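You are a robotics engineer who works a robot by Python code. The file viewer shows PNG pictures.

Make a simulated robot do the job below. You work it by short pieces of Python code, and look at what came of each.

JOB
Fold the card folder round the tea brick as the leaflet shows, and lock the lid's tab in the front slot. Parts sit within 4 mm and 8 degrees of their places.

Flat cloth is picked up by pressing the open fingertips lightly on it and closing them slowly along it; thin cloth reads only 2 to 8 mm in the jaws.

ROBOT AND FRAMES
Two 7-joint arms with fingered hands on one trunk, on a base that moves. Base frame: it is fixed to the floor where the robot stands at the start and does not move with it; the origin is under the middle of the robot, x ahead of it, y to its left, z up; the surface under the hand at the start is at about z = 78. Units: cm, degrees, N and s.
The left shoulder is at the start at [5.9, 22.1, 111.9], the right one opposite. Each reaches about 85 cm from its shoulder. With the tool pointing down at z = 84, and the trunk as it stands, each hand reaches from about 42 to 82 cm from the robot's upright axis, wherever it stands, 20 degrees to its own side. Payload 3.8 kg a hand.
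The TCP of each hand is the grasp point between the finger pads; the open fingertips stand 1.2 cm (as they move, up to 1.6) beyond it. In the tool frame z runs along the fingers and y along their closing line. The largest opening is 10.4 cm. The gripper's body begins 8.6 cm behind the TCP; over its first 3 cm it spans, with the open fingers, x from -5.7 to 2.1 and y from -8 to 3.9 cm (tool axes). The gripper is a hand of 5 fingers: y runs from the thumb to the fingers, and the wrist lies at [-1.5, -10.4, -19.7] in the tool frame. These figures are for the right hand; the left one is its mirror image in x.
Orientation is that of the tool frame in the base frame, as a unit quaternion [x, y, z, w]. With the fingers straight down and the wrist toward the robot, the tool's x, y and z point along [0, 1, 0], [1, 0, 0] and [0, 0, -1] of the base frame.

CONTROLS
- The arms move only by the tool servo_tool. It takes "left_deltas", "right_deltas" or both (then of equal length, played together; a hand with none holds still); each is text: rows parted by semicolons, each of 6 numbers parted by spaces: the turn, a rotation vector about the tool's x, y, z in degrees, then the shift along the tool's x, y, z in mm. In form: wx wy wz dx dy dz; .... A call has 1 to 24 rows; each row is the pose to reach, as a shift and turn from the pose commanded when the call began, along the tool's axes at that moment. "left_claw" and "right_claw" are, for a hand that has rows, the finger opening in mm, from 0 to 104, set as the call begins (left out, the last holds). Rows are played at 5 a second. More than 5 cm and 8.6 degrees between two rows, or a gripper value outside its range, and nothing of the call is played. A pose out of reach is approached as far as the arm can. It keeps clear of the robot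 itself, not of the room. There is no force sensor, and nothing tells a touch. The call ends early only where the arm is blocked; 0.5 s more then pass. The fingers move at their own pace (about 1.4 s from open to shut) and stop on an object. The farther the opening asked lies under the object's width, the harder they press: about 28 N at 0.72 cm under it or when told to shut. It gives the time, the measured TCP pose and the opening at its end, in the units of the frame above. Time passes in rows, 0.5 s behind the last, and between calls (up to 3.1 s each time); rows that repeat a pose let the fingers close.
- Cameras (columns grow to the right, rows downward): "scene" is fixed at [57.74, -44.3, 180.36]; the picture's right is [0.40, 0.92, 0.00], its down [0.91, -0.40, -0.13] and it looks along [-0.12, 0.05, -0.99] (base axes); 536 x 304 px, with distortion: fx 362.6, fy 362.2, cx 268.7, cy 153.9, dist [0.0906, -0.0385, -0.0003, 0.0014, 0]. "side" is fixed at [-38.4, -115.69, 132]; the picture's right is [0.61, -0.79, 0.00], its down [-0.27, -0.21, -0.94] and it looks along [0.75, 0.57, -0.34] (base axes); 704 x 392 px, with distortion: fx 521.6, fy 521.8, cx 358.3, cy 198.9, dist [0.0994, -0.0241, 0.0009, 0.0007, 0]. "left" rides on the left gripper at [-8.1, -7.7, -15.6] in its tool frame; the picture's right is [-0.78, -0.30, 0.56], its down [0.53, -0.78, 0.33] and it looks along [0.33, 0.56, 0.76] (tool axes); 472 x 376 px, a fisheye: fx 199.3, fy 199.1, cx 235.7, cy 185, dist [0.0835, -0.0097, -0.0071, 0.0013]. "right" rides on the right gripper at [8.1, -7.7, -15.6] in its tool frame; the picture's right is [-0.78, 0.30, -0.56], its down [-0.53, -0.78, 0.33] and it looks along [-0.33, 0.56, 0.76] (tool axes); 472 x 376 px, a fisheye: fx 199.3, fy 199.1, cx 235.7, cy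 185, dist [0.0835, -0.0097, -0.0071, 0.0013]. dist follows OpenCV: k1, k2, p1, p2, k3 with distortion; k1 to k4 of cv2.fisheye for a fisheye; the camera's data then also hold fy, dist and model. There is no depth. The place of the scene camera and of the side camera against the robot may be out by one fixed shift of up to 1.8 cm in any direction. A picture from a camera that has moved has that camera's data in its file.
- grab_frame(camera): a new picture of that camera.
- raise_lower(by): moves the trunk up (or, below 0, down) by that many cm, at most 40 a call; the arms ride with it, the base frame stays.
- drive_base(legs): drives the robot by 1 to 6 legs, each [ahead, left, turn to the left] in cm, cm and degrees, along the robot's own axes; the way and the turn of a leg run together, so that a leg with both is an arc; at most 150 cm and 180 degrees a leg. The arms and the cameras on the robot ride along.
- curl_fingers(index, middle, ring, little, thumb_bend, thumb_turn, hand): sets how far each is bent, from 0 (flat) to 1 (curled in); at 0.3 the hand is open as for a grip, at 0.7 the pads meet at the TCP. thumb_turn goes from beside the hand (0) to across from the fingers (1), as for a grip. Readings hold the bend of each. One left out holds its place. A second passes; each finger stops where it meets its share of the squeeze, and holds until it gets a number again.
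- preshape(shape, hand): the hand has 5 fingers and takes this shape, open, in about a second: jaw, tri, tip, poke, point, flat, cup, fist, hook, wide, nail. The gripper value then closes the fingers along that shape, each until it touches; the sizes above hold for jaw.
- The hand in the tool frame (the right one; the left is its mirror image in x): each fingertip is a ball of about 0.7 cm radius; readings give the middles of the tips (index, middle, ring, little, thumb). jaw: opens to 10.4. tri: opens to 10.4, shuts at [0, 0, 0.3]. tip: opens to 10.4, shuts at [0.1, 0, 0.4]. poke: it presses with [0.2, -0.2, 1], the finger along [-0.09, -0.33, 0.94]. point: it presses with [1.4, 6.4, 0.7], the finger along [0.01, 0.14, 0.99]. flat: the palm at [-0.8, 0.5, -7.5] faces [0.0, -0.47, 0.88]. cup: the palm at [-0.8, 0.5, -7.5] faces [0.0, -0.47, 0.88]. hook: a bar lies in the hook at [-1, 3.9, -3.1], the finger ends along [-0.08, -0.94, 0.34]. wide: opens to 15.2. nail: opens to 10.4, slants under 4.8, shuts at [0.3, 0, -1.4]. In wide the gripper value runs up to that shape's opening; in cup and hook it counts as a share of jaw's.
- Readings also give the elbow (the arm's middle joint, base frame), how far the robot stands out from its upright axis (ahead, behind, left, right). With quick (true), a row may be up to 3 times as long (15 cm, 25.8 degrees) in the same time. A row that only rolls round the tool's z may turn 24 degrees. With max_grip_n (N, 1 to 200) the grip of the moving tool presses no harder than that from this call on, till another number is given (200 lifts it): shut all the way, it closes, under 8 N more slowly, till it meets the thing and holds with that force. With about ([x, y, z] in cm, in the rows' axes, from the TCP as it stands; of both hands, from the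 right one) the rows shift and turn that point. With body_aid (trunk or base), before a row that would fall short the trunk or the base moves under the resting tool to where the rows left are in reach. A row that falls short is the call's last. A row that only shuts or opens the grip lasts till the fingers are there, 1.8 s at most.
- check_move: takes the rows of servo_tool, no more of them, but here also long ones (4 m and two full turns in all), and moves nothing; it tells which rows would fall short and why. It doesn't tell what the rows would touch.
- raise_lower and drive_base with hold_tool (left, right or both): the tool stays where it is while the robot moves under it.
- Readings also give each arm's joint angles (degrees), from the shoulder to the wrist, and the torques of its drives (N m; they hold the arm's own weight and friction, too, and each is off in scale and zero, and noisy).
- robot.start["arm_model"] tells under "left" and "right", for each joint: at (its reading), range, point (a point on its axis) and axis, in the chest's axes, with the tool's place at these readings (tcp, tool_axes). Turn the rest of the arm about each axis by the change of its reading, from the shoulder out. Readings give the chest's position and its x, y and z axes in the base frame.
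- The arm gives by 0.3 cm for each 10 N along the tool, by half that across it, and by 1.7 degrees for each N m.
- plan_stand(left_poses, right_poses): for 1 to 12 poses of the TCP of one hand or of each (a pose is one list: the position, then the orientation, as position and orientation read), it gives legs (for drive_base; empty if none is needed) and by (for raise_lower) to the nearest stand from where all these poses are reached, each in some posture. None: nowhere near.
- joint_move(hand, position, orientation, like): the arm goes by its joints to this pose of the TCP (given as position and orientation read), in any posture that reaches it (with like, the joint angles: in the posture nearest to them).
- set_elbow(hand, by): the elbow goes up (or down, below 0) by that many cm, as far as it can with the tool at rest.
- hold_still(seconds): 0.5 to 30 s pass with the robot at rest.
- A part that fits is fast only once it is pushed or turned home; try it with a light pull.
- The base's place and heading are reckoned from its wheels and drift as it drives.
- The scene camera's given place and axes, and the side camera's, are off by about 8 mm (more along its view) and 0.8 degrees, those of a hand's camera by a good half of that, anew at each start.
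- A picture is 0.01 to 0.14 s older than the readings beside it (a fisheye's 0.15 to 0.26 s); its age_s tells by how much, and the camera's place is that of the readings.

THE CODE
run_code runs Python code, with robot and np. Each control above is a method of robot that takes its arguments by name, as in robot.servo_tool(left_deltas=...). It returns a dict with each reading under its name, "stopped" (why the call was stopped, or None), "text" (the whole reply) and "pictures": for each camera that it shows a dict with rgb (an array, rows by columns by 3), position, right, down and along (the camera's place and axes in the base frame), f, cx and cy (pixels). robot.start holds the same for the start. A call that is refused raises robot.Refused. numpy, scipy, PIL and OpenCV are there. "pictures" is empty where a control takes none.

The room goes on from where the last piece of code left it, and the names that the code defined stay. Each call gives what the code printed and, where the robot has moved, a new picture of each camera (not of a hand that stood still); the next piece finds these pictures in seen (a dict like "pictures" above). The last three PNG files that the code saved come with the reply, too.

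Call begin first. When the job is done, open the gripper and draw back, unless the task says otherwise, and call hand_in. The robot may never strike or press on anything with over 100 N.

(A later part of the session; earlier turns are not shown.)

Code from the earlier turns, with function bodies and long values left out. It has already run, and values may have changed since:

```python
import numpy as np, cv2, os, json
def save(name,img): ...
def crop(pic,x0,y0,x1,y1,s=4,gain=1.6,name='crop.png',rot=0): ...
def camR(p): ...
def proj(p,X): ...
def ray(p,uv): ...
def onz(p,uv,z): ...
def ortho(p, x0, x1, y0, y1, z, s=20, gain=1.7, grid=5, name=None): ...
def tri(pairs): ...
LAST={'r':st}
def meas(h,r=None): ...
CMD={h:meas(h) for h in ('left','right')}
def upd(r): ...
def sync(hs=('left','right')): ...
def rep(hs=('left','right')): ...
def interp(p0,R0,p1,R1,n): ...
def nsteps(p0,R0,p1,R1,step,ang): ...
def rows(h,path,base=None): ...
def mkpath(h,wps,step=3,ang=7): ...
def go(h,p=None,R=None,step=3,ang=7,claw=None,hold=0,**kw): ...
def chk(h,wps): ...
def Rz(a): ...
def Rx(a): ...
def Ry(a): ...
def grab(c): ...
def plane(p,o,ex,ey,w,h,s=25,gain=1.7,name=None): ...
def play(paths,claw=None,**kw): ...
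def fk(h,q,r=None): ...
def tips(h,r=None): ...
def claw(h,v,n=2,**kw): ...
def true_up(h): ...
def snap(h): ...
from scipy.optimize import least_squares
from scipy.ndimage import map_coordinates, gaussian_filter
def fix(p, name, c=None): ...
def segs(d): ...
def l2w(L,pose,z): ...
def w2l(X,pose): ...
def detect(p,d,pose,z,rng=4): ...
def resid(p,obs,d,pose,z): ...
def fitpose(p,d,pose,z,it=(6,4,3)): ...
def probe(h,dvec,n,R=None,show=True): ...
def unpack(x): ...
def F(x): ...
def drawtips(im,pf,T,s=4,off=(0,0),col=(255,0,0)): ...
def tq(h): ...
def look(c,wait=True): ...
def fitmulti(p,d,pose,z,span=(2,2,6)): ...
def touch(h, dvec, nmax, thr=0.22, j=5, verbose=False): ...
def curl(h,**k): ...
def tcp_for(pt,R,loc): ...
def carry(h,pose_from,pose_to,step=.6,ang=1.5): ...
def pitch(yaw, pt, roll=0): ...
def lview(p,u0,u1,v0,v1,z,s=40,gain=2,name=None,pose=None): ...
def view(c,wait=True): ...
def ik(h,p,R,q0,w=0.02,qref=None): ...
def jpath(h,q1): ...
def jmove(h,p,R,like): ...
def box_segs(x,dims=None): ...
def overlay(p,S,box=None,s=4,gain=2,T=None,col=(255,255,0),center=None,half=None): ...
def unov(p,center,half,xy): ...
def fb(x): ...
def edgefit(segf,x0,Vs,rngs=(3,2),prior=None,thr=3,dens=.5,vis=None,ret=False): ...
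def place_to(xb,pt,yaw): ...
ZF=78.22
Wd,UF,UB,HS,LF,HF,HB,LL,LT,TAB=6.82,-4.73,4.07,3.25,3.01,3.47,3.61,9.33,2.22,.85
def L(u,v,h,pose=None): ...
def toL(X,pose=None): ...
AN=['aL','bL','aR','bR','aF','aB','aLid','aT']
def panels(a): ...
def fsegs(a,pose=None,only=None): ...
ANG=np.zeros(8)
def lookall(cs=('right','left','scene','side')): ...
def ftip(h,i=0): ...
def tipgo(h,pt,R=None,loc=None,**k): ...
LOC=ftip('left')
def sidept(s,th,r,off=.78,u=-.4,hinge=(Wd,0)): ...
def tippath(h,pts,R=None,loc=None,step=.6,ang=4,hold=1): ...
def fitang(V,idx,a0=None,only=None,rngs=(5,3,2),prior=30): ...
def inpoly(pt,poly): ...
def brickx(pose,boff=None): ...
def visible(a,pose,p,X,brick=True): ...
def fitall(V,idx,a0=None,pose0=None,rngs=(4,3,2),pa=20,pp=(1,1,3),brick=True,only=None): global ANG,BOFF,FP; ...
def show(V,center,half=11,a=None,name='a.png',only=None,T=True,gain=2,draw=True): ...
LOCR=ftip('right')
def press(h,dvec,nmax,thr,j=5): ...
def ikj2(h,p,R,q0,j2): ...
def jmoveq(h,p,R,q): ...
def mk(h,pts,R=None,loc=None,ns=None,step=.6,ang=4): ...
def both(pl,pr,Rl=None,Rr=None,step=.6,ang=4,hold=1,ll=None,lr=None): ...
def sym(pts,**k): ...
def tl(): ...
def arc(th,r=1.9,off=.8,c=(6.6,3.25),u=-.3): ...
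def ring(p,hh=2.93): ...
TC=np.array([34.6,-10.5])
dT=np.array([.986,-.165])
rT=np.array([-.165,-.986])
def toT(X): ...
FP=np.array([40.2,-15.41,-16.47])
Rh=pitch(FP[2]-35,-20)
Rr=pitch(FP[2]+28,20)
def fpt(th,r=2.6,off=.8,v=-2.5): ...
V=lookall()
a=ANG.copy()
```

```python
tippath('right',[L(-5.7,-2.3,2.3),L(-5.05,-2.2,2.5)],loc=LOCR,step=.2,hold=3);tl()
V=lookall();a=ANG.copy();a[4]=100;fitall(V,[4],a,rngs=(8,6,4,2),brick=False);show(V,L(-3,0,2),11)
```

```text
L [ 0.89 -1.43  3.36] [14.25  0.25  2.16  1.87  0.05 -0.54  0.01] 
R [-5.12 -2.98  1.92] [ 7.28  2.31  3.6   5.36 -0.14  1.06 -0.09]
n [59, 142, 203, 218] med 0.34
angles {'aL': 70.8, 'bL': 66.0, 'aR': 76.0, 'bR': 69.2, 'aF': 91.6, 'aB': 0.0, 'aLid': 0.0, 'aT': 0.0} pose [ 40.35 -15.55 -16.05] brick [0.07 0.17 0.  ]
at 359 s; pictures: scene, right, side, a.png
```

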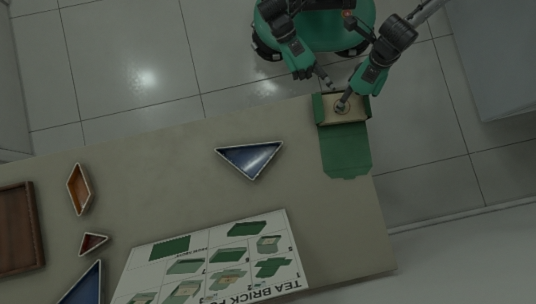

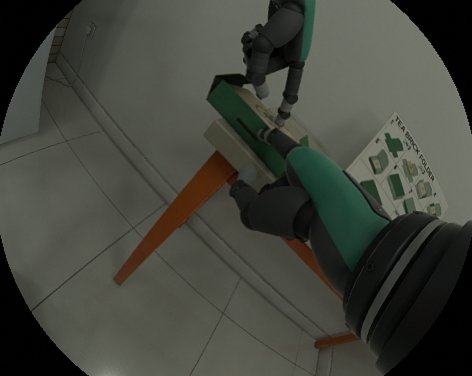

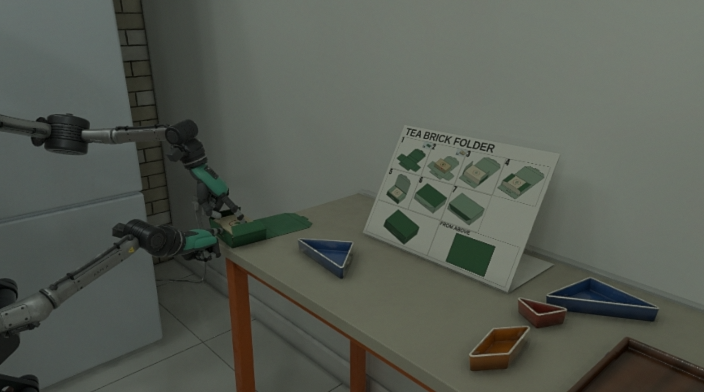

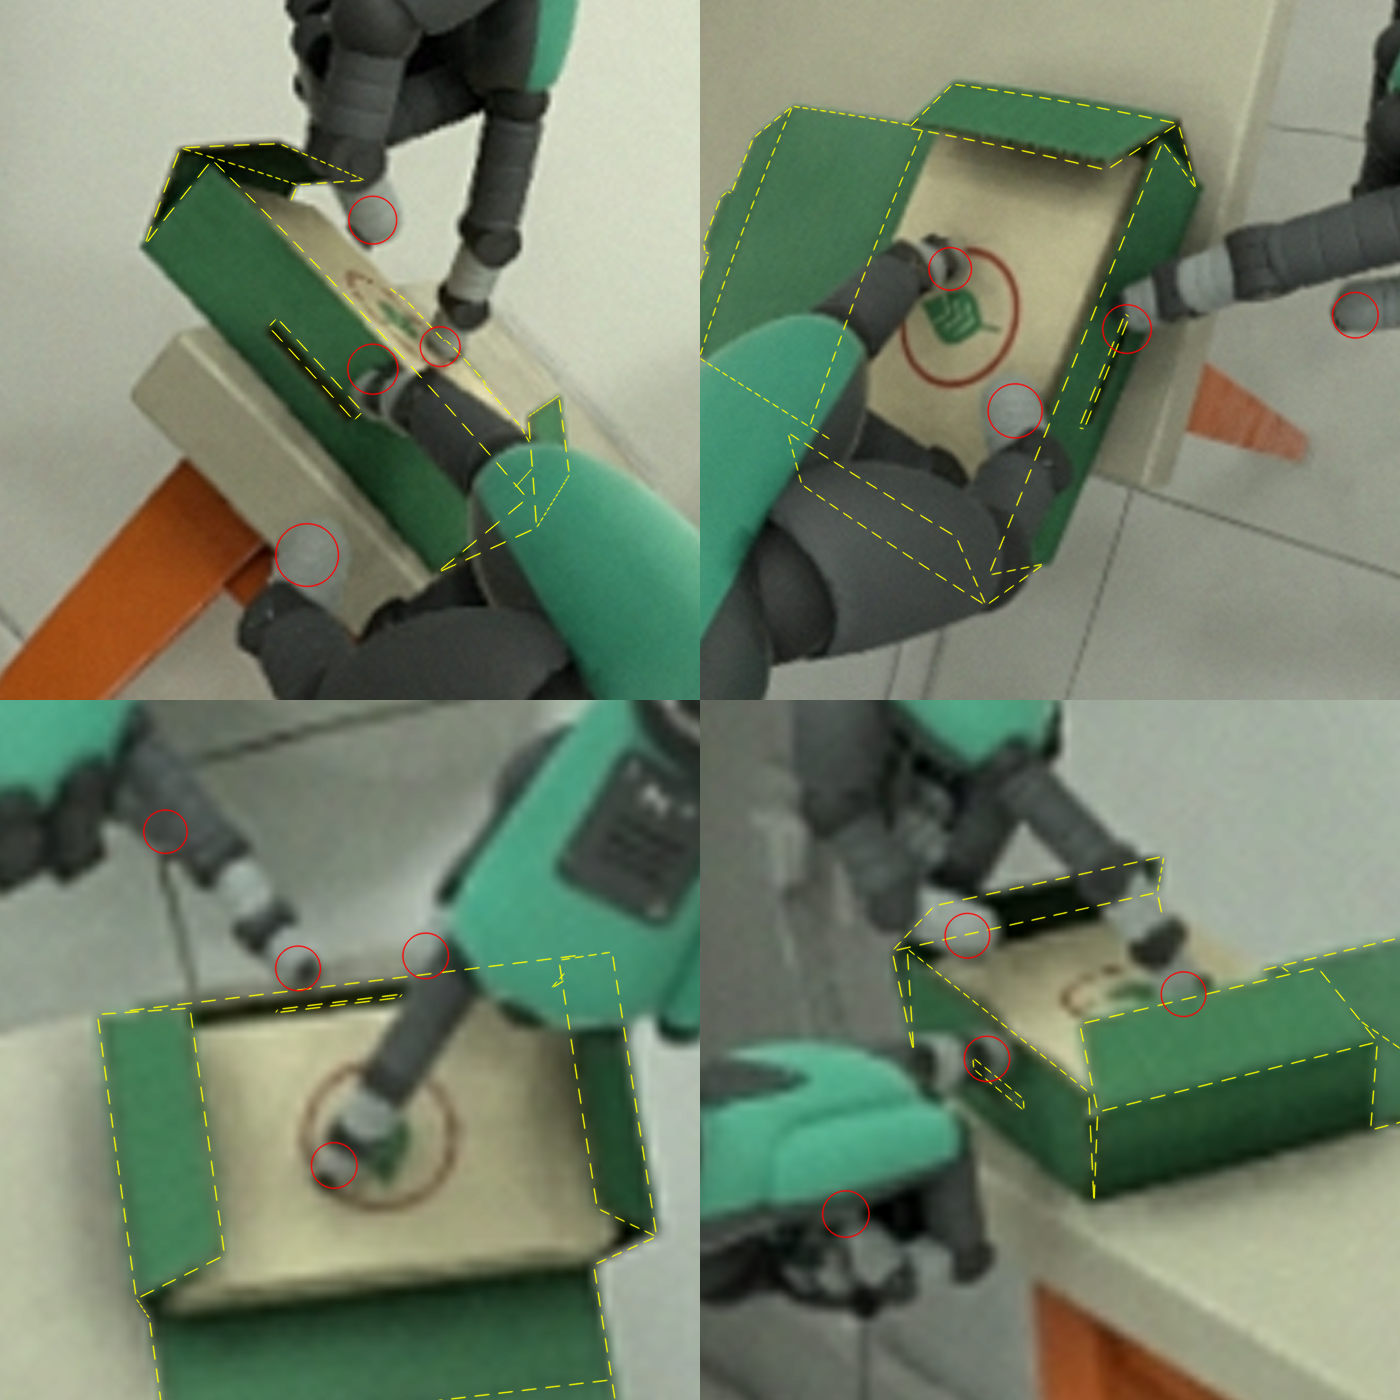

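```python
tippath('right',[L(-4.65,-2.2,2.9)],loc=LOCR,step=.2,hold=3);tl()
V=lookall();a=ANG.copy();a[4]=100;fitall(V,[4],a,rngs=(8,6,4,2),brick=False);show(V,L(-3,0,2),11)
tippath('right',[L(-6.5,-2.5,2.5),L(-10,-4,2.8)],loc=LOCR,step=.5);tl()
V=lookall();a=ANG.copy();a[4]=78;fitall(V,[0,1,2,3,4],a,rngs=(8,6,4,2),brick=False);show(V,L(-3,0,2),11,name='b.png')
```

```text
L [ 1.06 -1.56  3.34] [17.38 -1.99  4.13  2.34 -0.07  0.43  0.01] 
R [-4.37 -2.24  3.33] [ 7.    2.35  3.96  5.83  0.08  1.09 -0.14]
n [39, 133, 204, 191] med 0.3
angles {'aL': 70.8, 'bL': 66.0, 'aR': 76.0, 'bR': 69.2, 'aF': 98.8, 'aB': 0.0, 'aLid': 0.0, 'aT': 0.0} pose [ 40.31 -15.6  -15.65] brick [0.07 0.17 0.  ]
L [ 0.89 -1.31  3.64] [14.03  0.16  2.27  2.12  0.21 -0.72 -0.11] 
R [-10.09  -4.06   2.68] [ 4.34  4.85  4.21  6.09  0.25  1.12 -0.17]
n [59, 114, 214, 201] med 0.33
angles {'aL': 69.3, 'bL': 86.3, 'aR': 76.7, 'bR': 64.7, 'aF': 78.2, 'aB': 0.0, 'aLid': 0.0, 'aT': 0.0} pose [ 40.4  -15.55 -16.14] brick [0.07 0.17 0.  ]
at 365 s; pictures: scene, right, side, a.png, b.png
```

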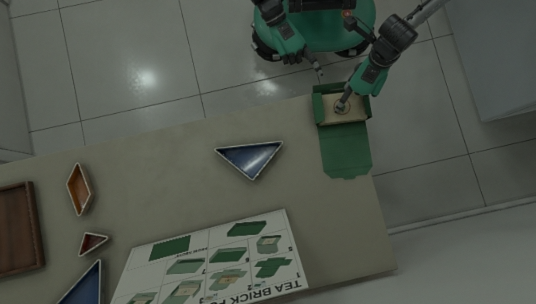

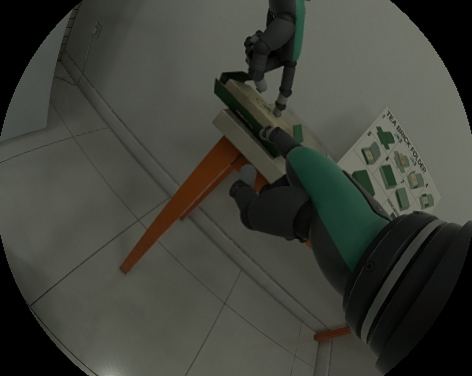

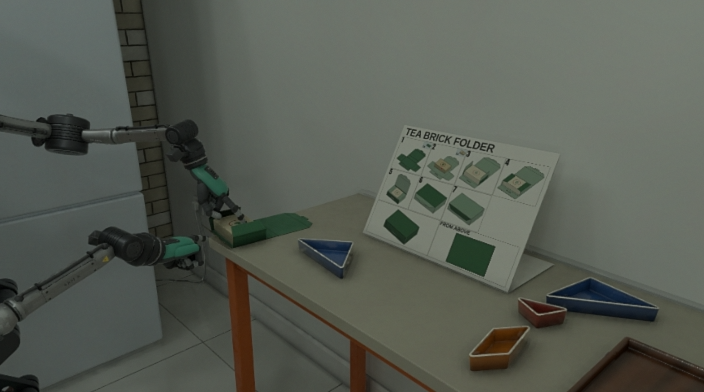

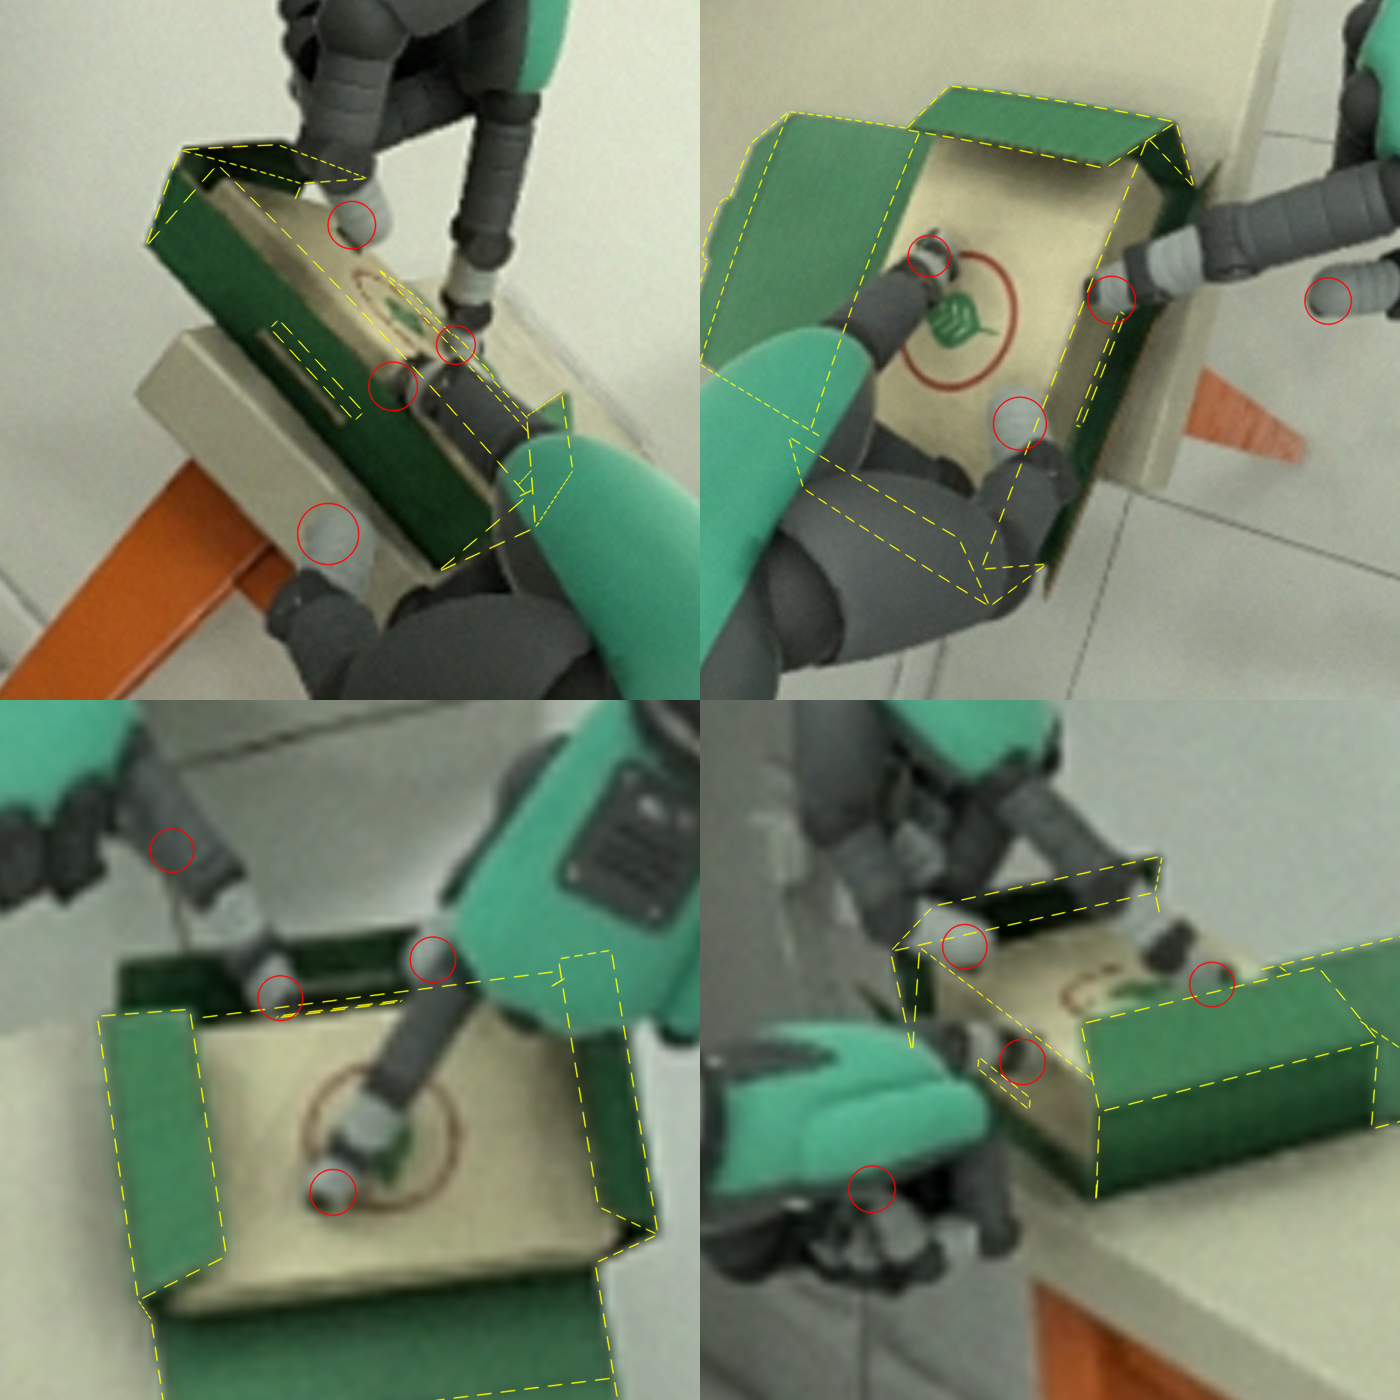

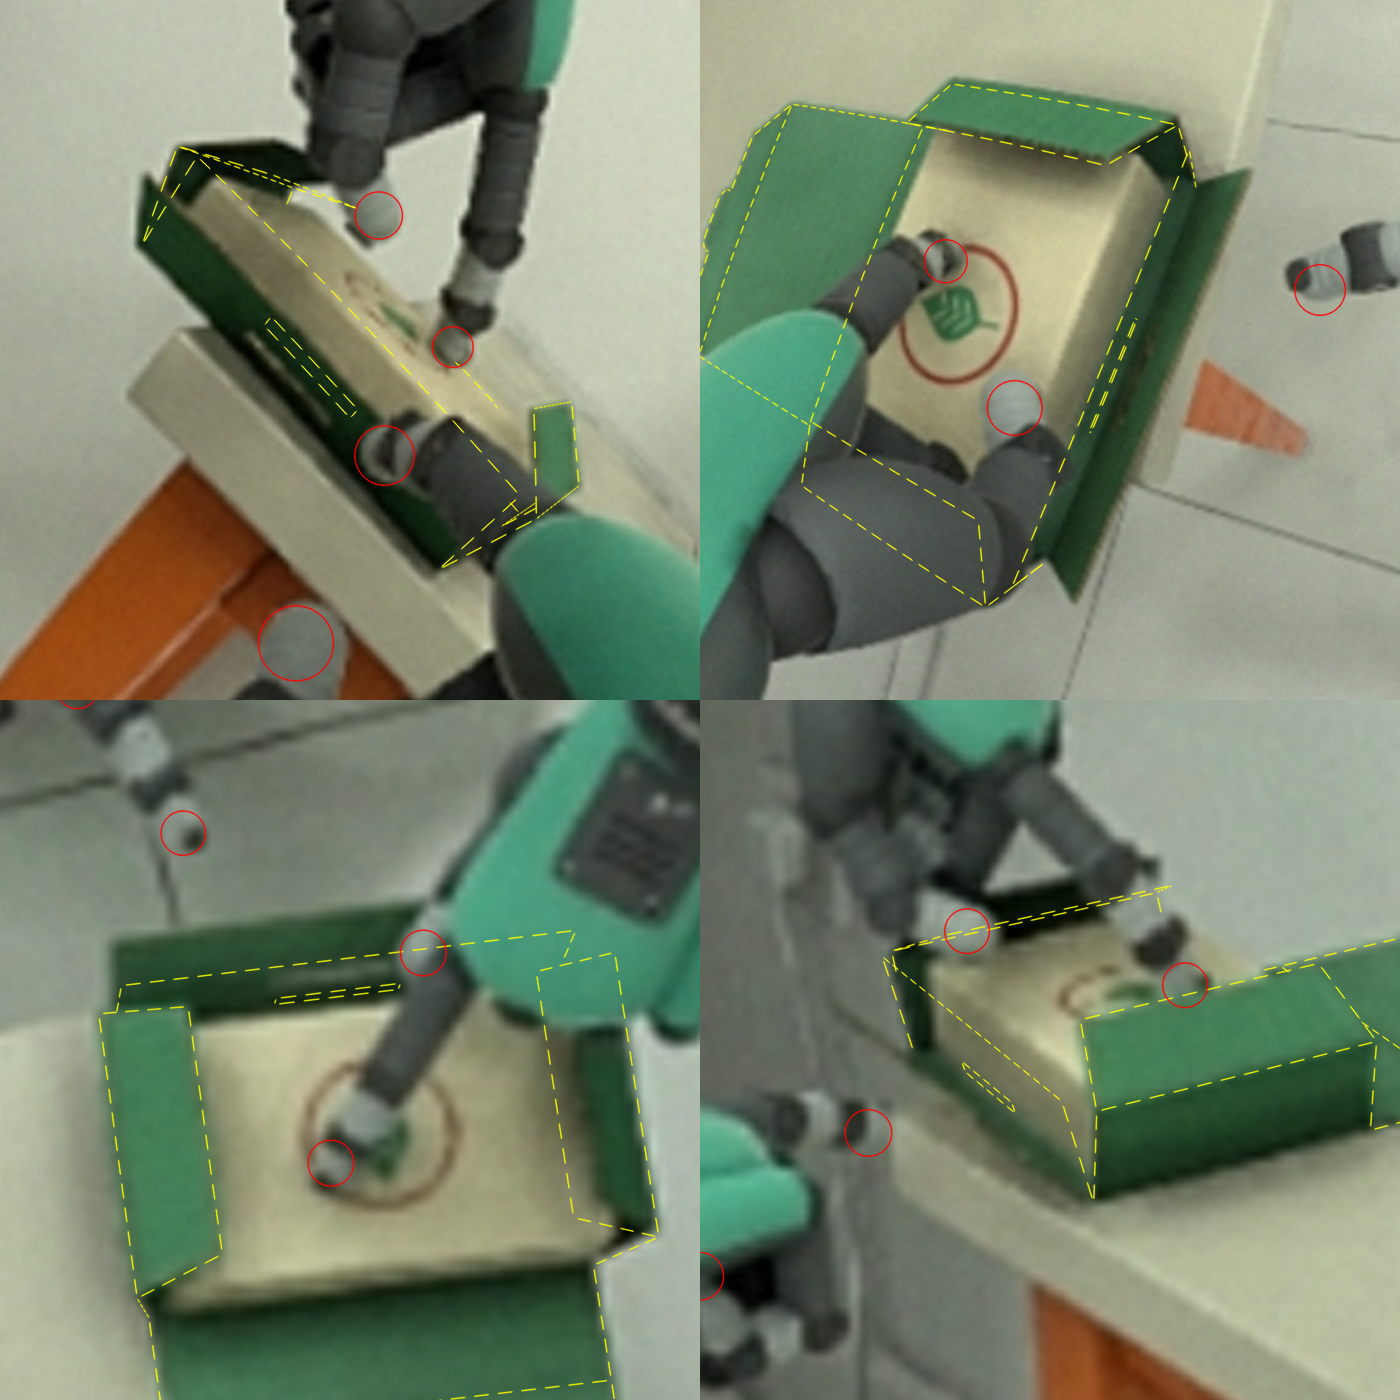

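```python
ANG[:5]=[70.8,66,76,67,46];fitall(V,[4],rngs=(6,4,2),brick=False)
tippath('right',[L(-9.5,-3,1.0),fpt(38,2.3)],loc=LOCR,step=.6)
tippath('right',[fpt(t,2.2) for t in range(45,96,7)],loc=LOCR,step=.25,hold=2);tl()
V=lookall();a=ANG.copy();a[4]=95;fitall(V,[4],a,rngs=(8,6,4,2),brick=False);show(V,L(-3,0,2),11)
```

```text
n [47, 121, 243, 203] med 0.28
angles {'aL': 70.8, 'bL': 66.0, 'aR': 76.0, 'bR': 67.0, 'aF': 45.7, 'aB': 0.0, 'aLid': 0.0, 'aT': 0.0} pose [ 40.39 -15.51 -16.22] brick [0.07 0.17 0.  ]
L [ 0.67 -1.25  3.32] [12.9  -0.81  1.55  2.21  0.5  -0.89 -0.18] 
R [-5.09 -2.46  2.86] [ 7.11  3.06  4.    5.86  0.03  1.22 -0.14]
n [46, 140, 202, 203] med 0.35
angles {'aL': 70.8, 'bL': 66.0, 'aR': 76.0, 'bR': 67.0, 'aF': 97.5, 'aB': 0.0, 'aLid': 0.0, 'aT': 0.0} pose [ 40.44 -15.58 -15.53] brick [0.07 0.17 0.  ]
at 372 s; pictures: scene, right, side, a.png
```

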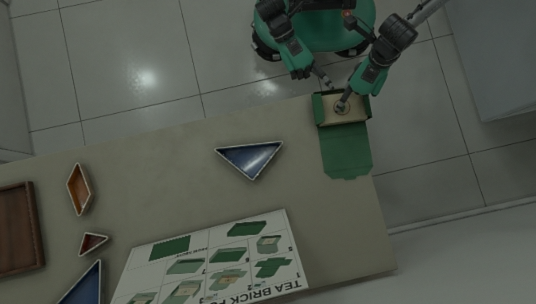

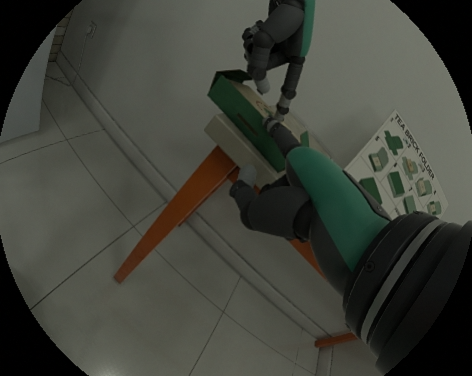

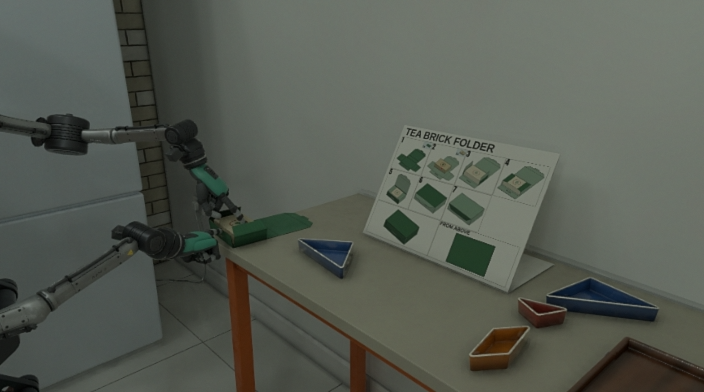

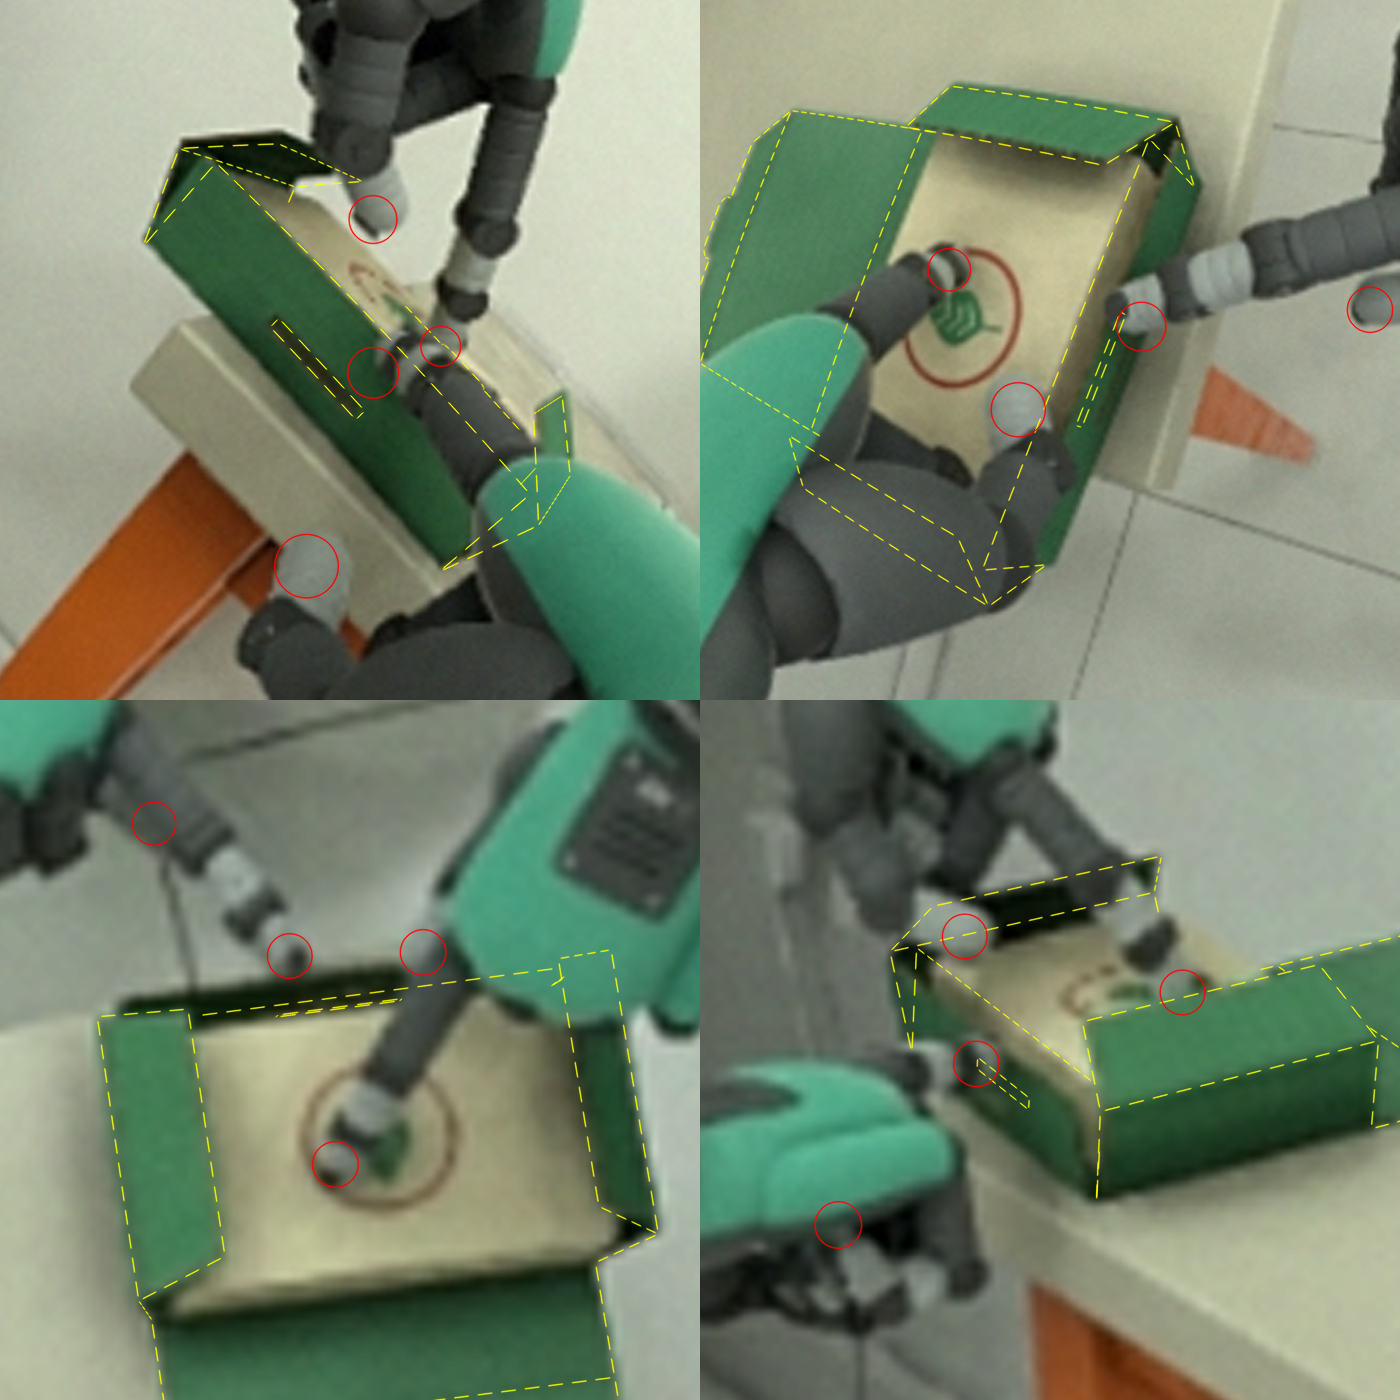

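```python
tippath('right',[L(-6.3,-2.5,1.7),L(-8,-3,1.2),L(-11,-4,1.5)],loc=LOCR,step=.4);tl()
go('left',CMD['left'][0]+[0,0,3],step=.7)
V=lookall();a=ANG.copy();a[4]=73;fitall(V,[0,1,2,3,4],a,rngs=(6,4,2),brick=False);show(V,L(-3,0,2),11,name='b.png')
print(ring(V['left'],3.1),ring(V['scene'],3.1))
```

```text
L [ 1.21 -1.71  3.28] [17.61 -2.06  4.41  2.52 -0.01  0.5   0.05] 
R [-10.96  -3.95   1.79] [ 4.84  4.9   3.88  5.9   0.15  1.13 -0.18]
n [84, 157, 223, 176] med 0.23
angles {'aL': 69.2, 'bL': 69.7, 'aR': 73.8, 'bR': 70.3, 'aF': 68.5, 'aB': 0.0, 'aLid': 0.0, 'aT': 0.0} pose [ 40.51 -15.63 -15.05] brick [0.07 0.17 0.  ]
[-0.    0.21  2.19] [-0.01  0.18  2.17]
at 378 s; pictures: scene, right, left, side, b.png
```

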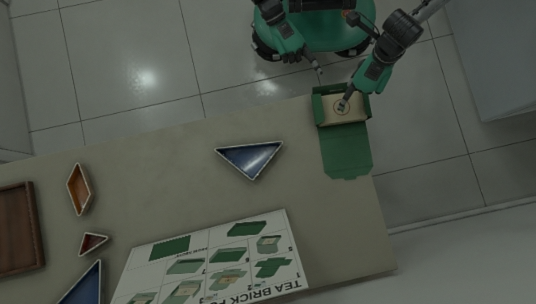

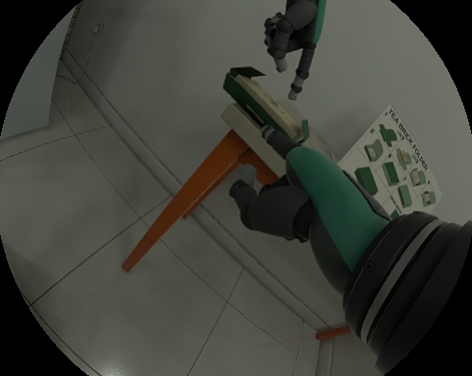

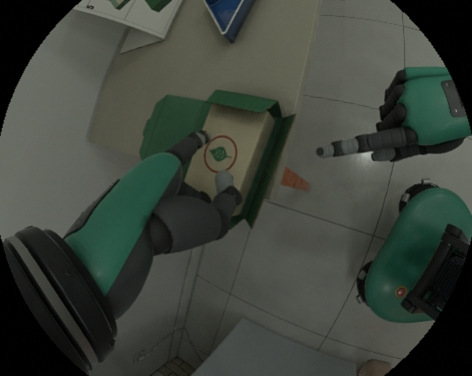

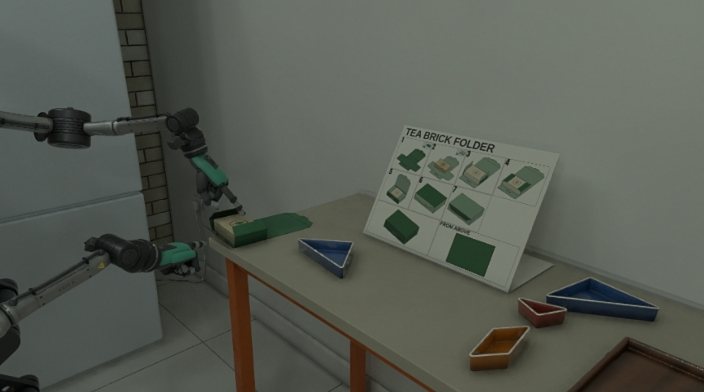

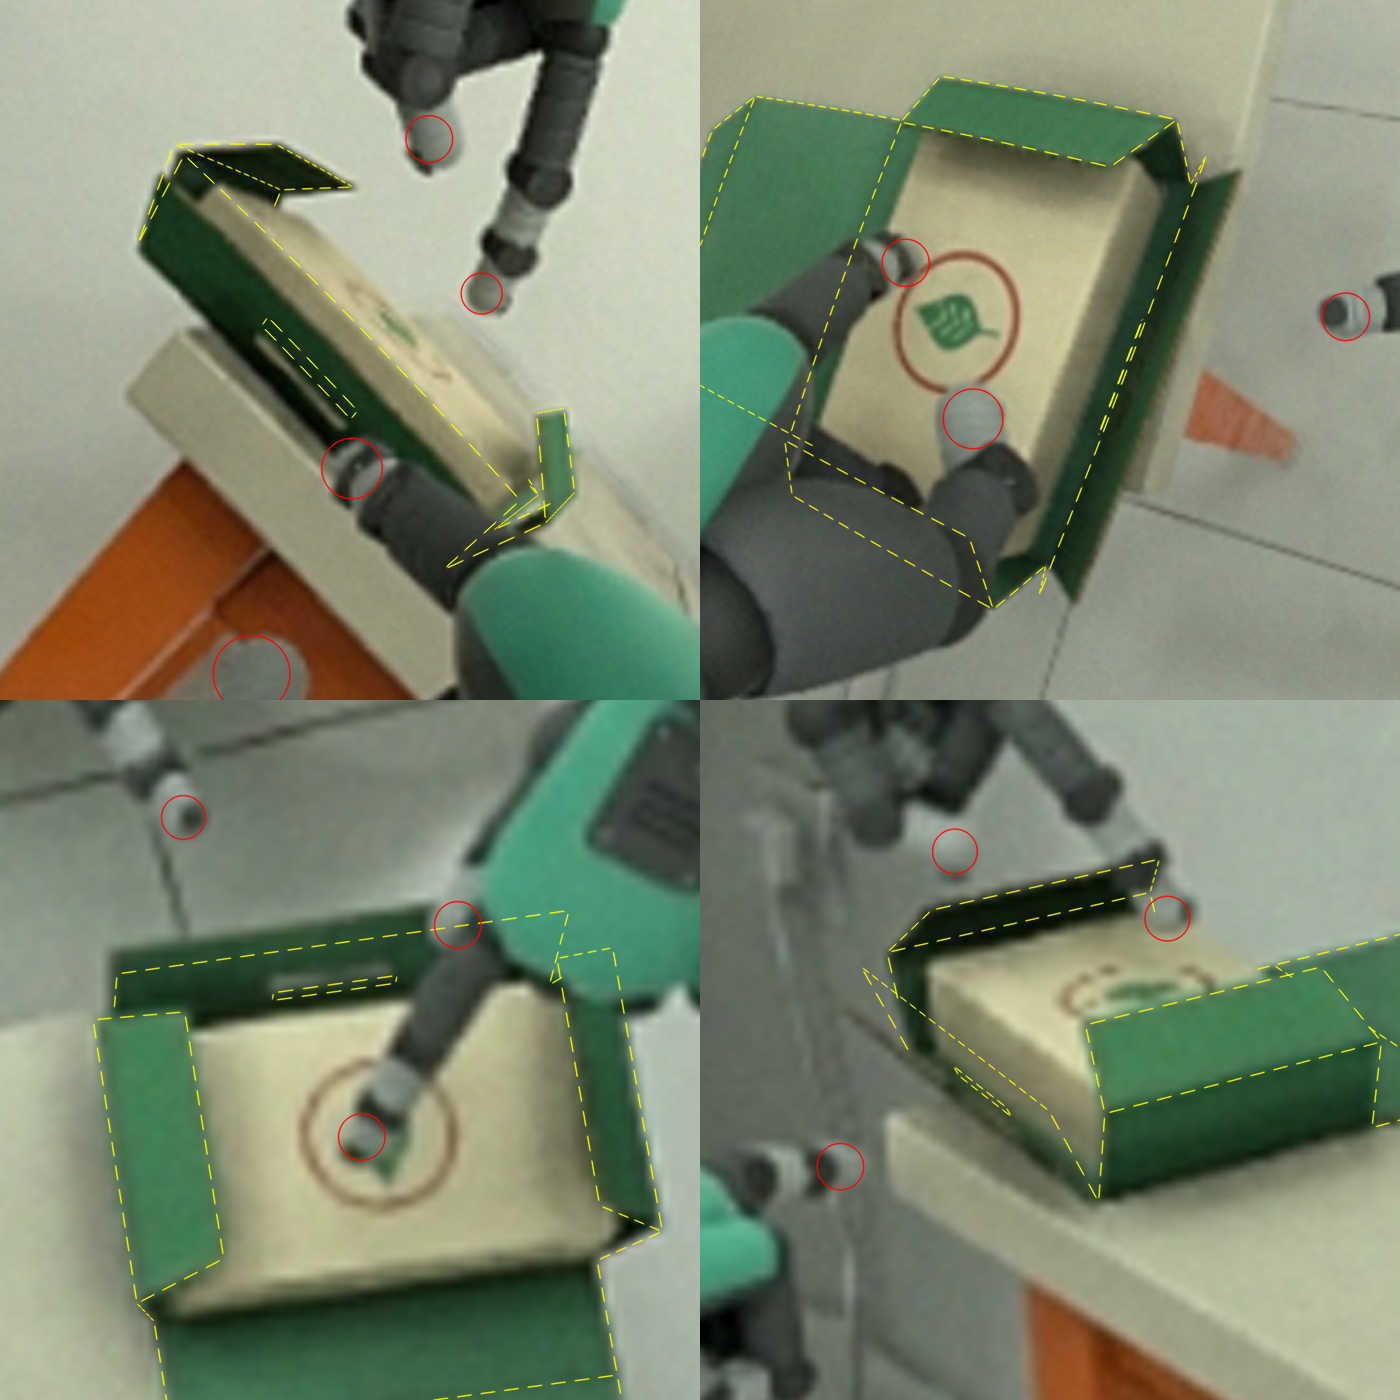

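```python
def gradmaps(p):
    if '_g' not in p:
        im=gaussian_filter(p['rgb'].astype(float),(.6,.6,0));gy,gx=np.gradient(im,axis=(0,1));p['_g']=(gx,gy)
    return p['_g']
def escore(p,a,pose,only,cap=8):
    gx,gy=gradmaps(p);X=[];T=[]
    for A_,B_ in fsegs(a,pose,only):
        n=max(2,int(np.linalg.norm(B_-A_)/.6))
        for t in (np.arange(n)+.5)/n:
            x=A_+(B_-A_)*t
            if visible(a,pose,p,x): X.append(x);T.append((B_-A_)*.01)
    if not X: return 0
    X=np.array(X);uv=proj(p,X);tg=proj(p,X+np.array(T))-uv;tg/=np.linalg.norm(tg,axis=1,keepdims=True)
    g=np.array([map_coordinates(gx[...,c],uv[:,::-1].T,order=1)*-tg[:,1]+map_coordinates(gy[...,c],uv[:,::-1].T,order=1)*tg[:,0] for c in range(3)])
    return np.minimum(np.linalg.norm(g,axis=0),cap).sum()/cap
def scan(V,i,lo,hi,only,step=2,a0=None):
    a=np.array(ANG if a0 is None else a0,float);xs=np.arange(lo,hi+.1,step);S=[]
    for x in xs:
        a[i]=x;S.append([escore(p,a,FP,only) for p in V.values()])
    S=np.array(S);b=xs[np.argmax(S.sum(1))];print(AN[i],b,dict(zip(V,xs[np.argmax(S,0)].tolist())));return b
ANG[4]=scan(V,4,30,110,['F','slot'])
go('left',CMD['left'][0]+[0,0,5])
upd(robot.preshape(shape='poke',hand='left'));LOC=ftip('left')
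tippath('right',[L(-16,-6,4)],loc=LOCR,step=2)
upd(robot.preshape(shape='point',hand='right'));upd(robot.hold_still(seconds=1));LOCR=ftip('right');print(LOC,LOCR,LAST['r']['right_fingertips'])
Rh=pitch(FP[2]-35,10);Rr=pitch(FP[2]+20,60)
print(chk('right',[(tcp_for(L(-14,-5,3),Rr,LOCR),Rr),(tcp_for(L(-9,-3,1.2),Rr,LOCR),Rr)]))
print(ik('right',tcp_for(L(-9,-3,1.2),Rr,LOCR),Rr,LAST['r']['right_joint angles']))
```

```text
aF 46.0 {'right': 50.0, 'left': 96.0, 'scene': 40.0, 'side': 88.0}
[-0.22  0.39  0.34] [1.33 5.79 0.24] [[1.33, 5.79, 0.24], [-0.99, -0.7, -5.76], [-2.46, -1.02, -6.3], [-3.71, -1.03, -6.72], [1.83, 3.18, -2.68]]
every row is in reach
right fingertips at the last pose, as now bent (base frame): [[31.0, -16.3, 79.2], [22.7, -19.3, 76.7], [22.2, -20.9, 76.6], [22.0, -22.1, 76.8], [27.0, -16.1, 78.4]]
(array([  2.34,  24.95, -26.28,  96.46,  24.45,  18.7 ,  -5.55]), np.float64(0.002319026364738286))
at 384 s; pictures: scene, right, left, side
```

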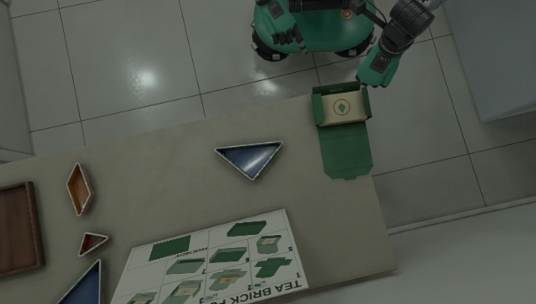

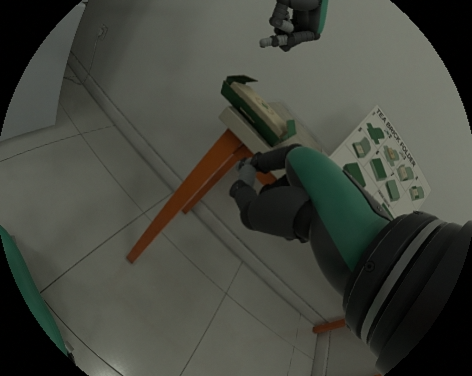

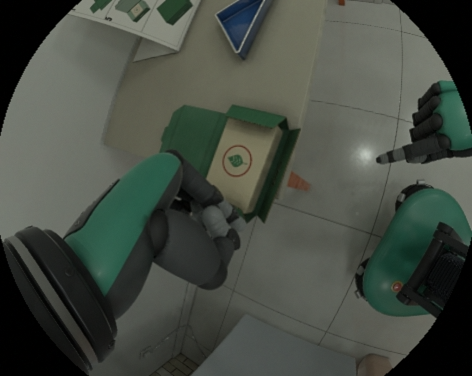

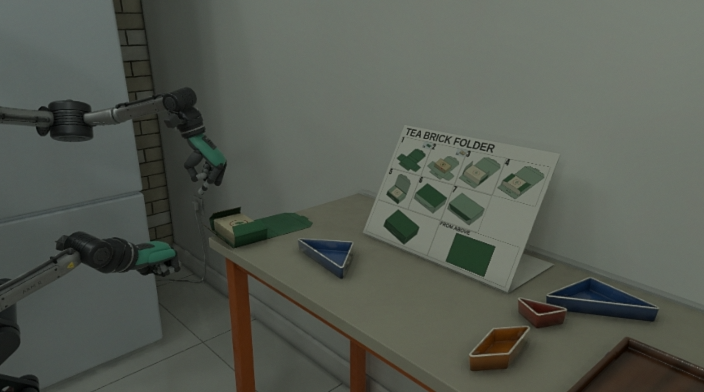

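```python
ANG[4]=48
upd(robot.preshape(shape='poke',hand='right'));upd(robot.hold_still(seconds=.5));LOCR=ftip('right');print(LOCR)
Rr=pitch(FP[2]+45,40)
print(ik('right',tcp_for(L(-9,-3,1.2),Rr,LOCR),Rr,LAST['r']['right_joint angles']))
tippath('right',[L(-14,-6,3),L(-9.5,-3,1.3)],R=[Rr,Rr],loc=LOCR,step=1.5,ang=3);true_up('right')
tippath('left',[L(.5,-1,10),L(.5,-1,4.4)],R=[Rh]*2,loc=LOC,step=1.5,ang=5);true_up('left');rep()
press('left',[0,0,-.15],9,.9)
V=lookall();fitall(V,[4],rngs=(4,2),brick=False);show(V,L(-3,0,2),12)
```

```text
[0.24 0.01 0.29]
(array([ 15.01,  17.33, -10.86, 100.49,  75.24, -43.93, -57.36]), np.float64(0.0030091138981620637))
left p [ 40.51 -16.31  82.78] err [-0.1  -0.06 -0.11] rot err [-0.16  0.06  0.18] open 0.0 J [ 71.  20. -68.  80.  40. -52.  30.] elb [21. 26. 99.]
right p [ 30.38 -16.5   79.74] err [-0.12 -0.13  0.  ] rot err [ 0.15 -0.34  0.34] open 0.02 J [ 20.  34. -25. 102.  88. -29. -54.] elb [-19. -31.  88.]
[-0.01 -0.99  4.33] [-0.29  0.65 -0.12 -0.02 -0.04  0.01 -0.02]
[ 0.16 -0.75  3.88] [-0.57  0.06 -0.07 -0.33 -0.08  0.05 -0.01]
[ 0.22 -0.76  3.79] [-0.37 -0.38 -0.49 -0.07 -0.05  0.05  0.02]
[ 0.05 -0.86  3.7 ] [-0.46 -0.21 -0.34 -0.3  -0.08  0.04  0.07]
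[ 0.2  -0.8   3.76] [-1.65  0.31 -1.13 -0.49 -0.02 -0.22  0.  ]
[ 0.06 -0.8   3.67] [-2.86  0.77 -2.18 -0.91  0.15 -0.54 -0.04]
[ 0.05 -0.79  3.69] [-3.19  1.1  -2.21 -1.42  0.1  -0.52 -0.08]
[ 0.17 -0.74  3.75] [-5.41  1.67 -3.52 -2.14  0.21 -0.92 -0.09]
n [16, 73, 239, 173] med 0.24
angles {'aL': 69.2, 'bL': 69.7, 'aR': 73.8, 'bR': 70.3, 'aF': 49.9, 'aB': 0.0, 'aLid': 0.0, 'aT': 0.0} pose [ 40.52 -15.63 -15.11] brick [0.07 0.17 0.  ]
at 399 s; pictures: scene, right, left, side, a.png
```

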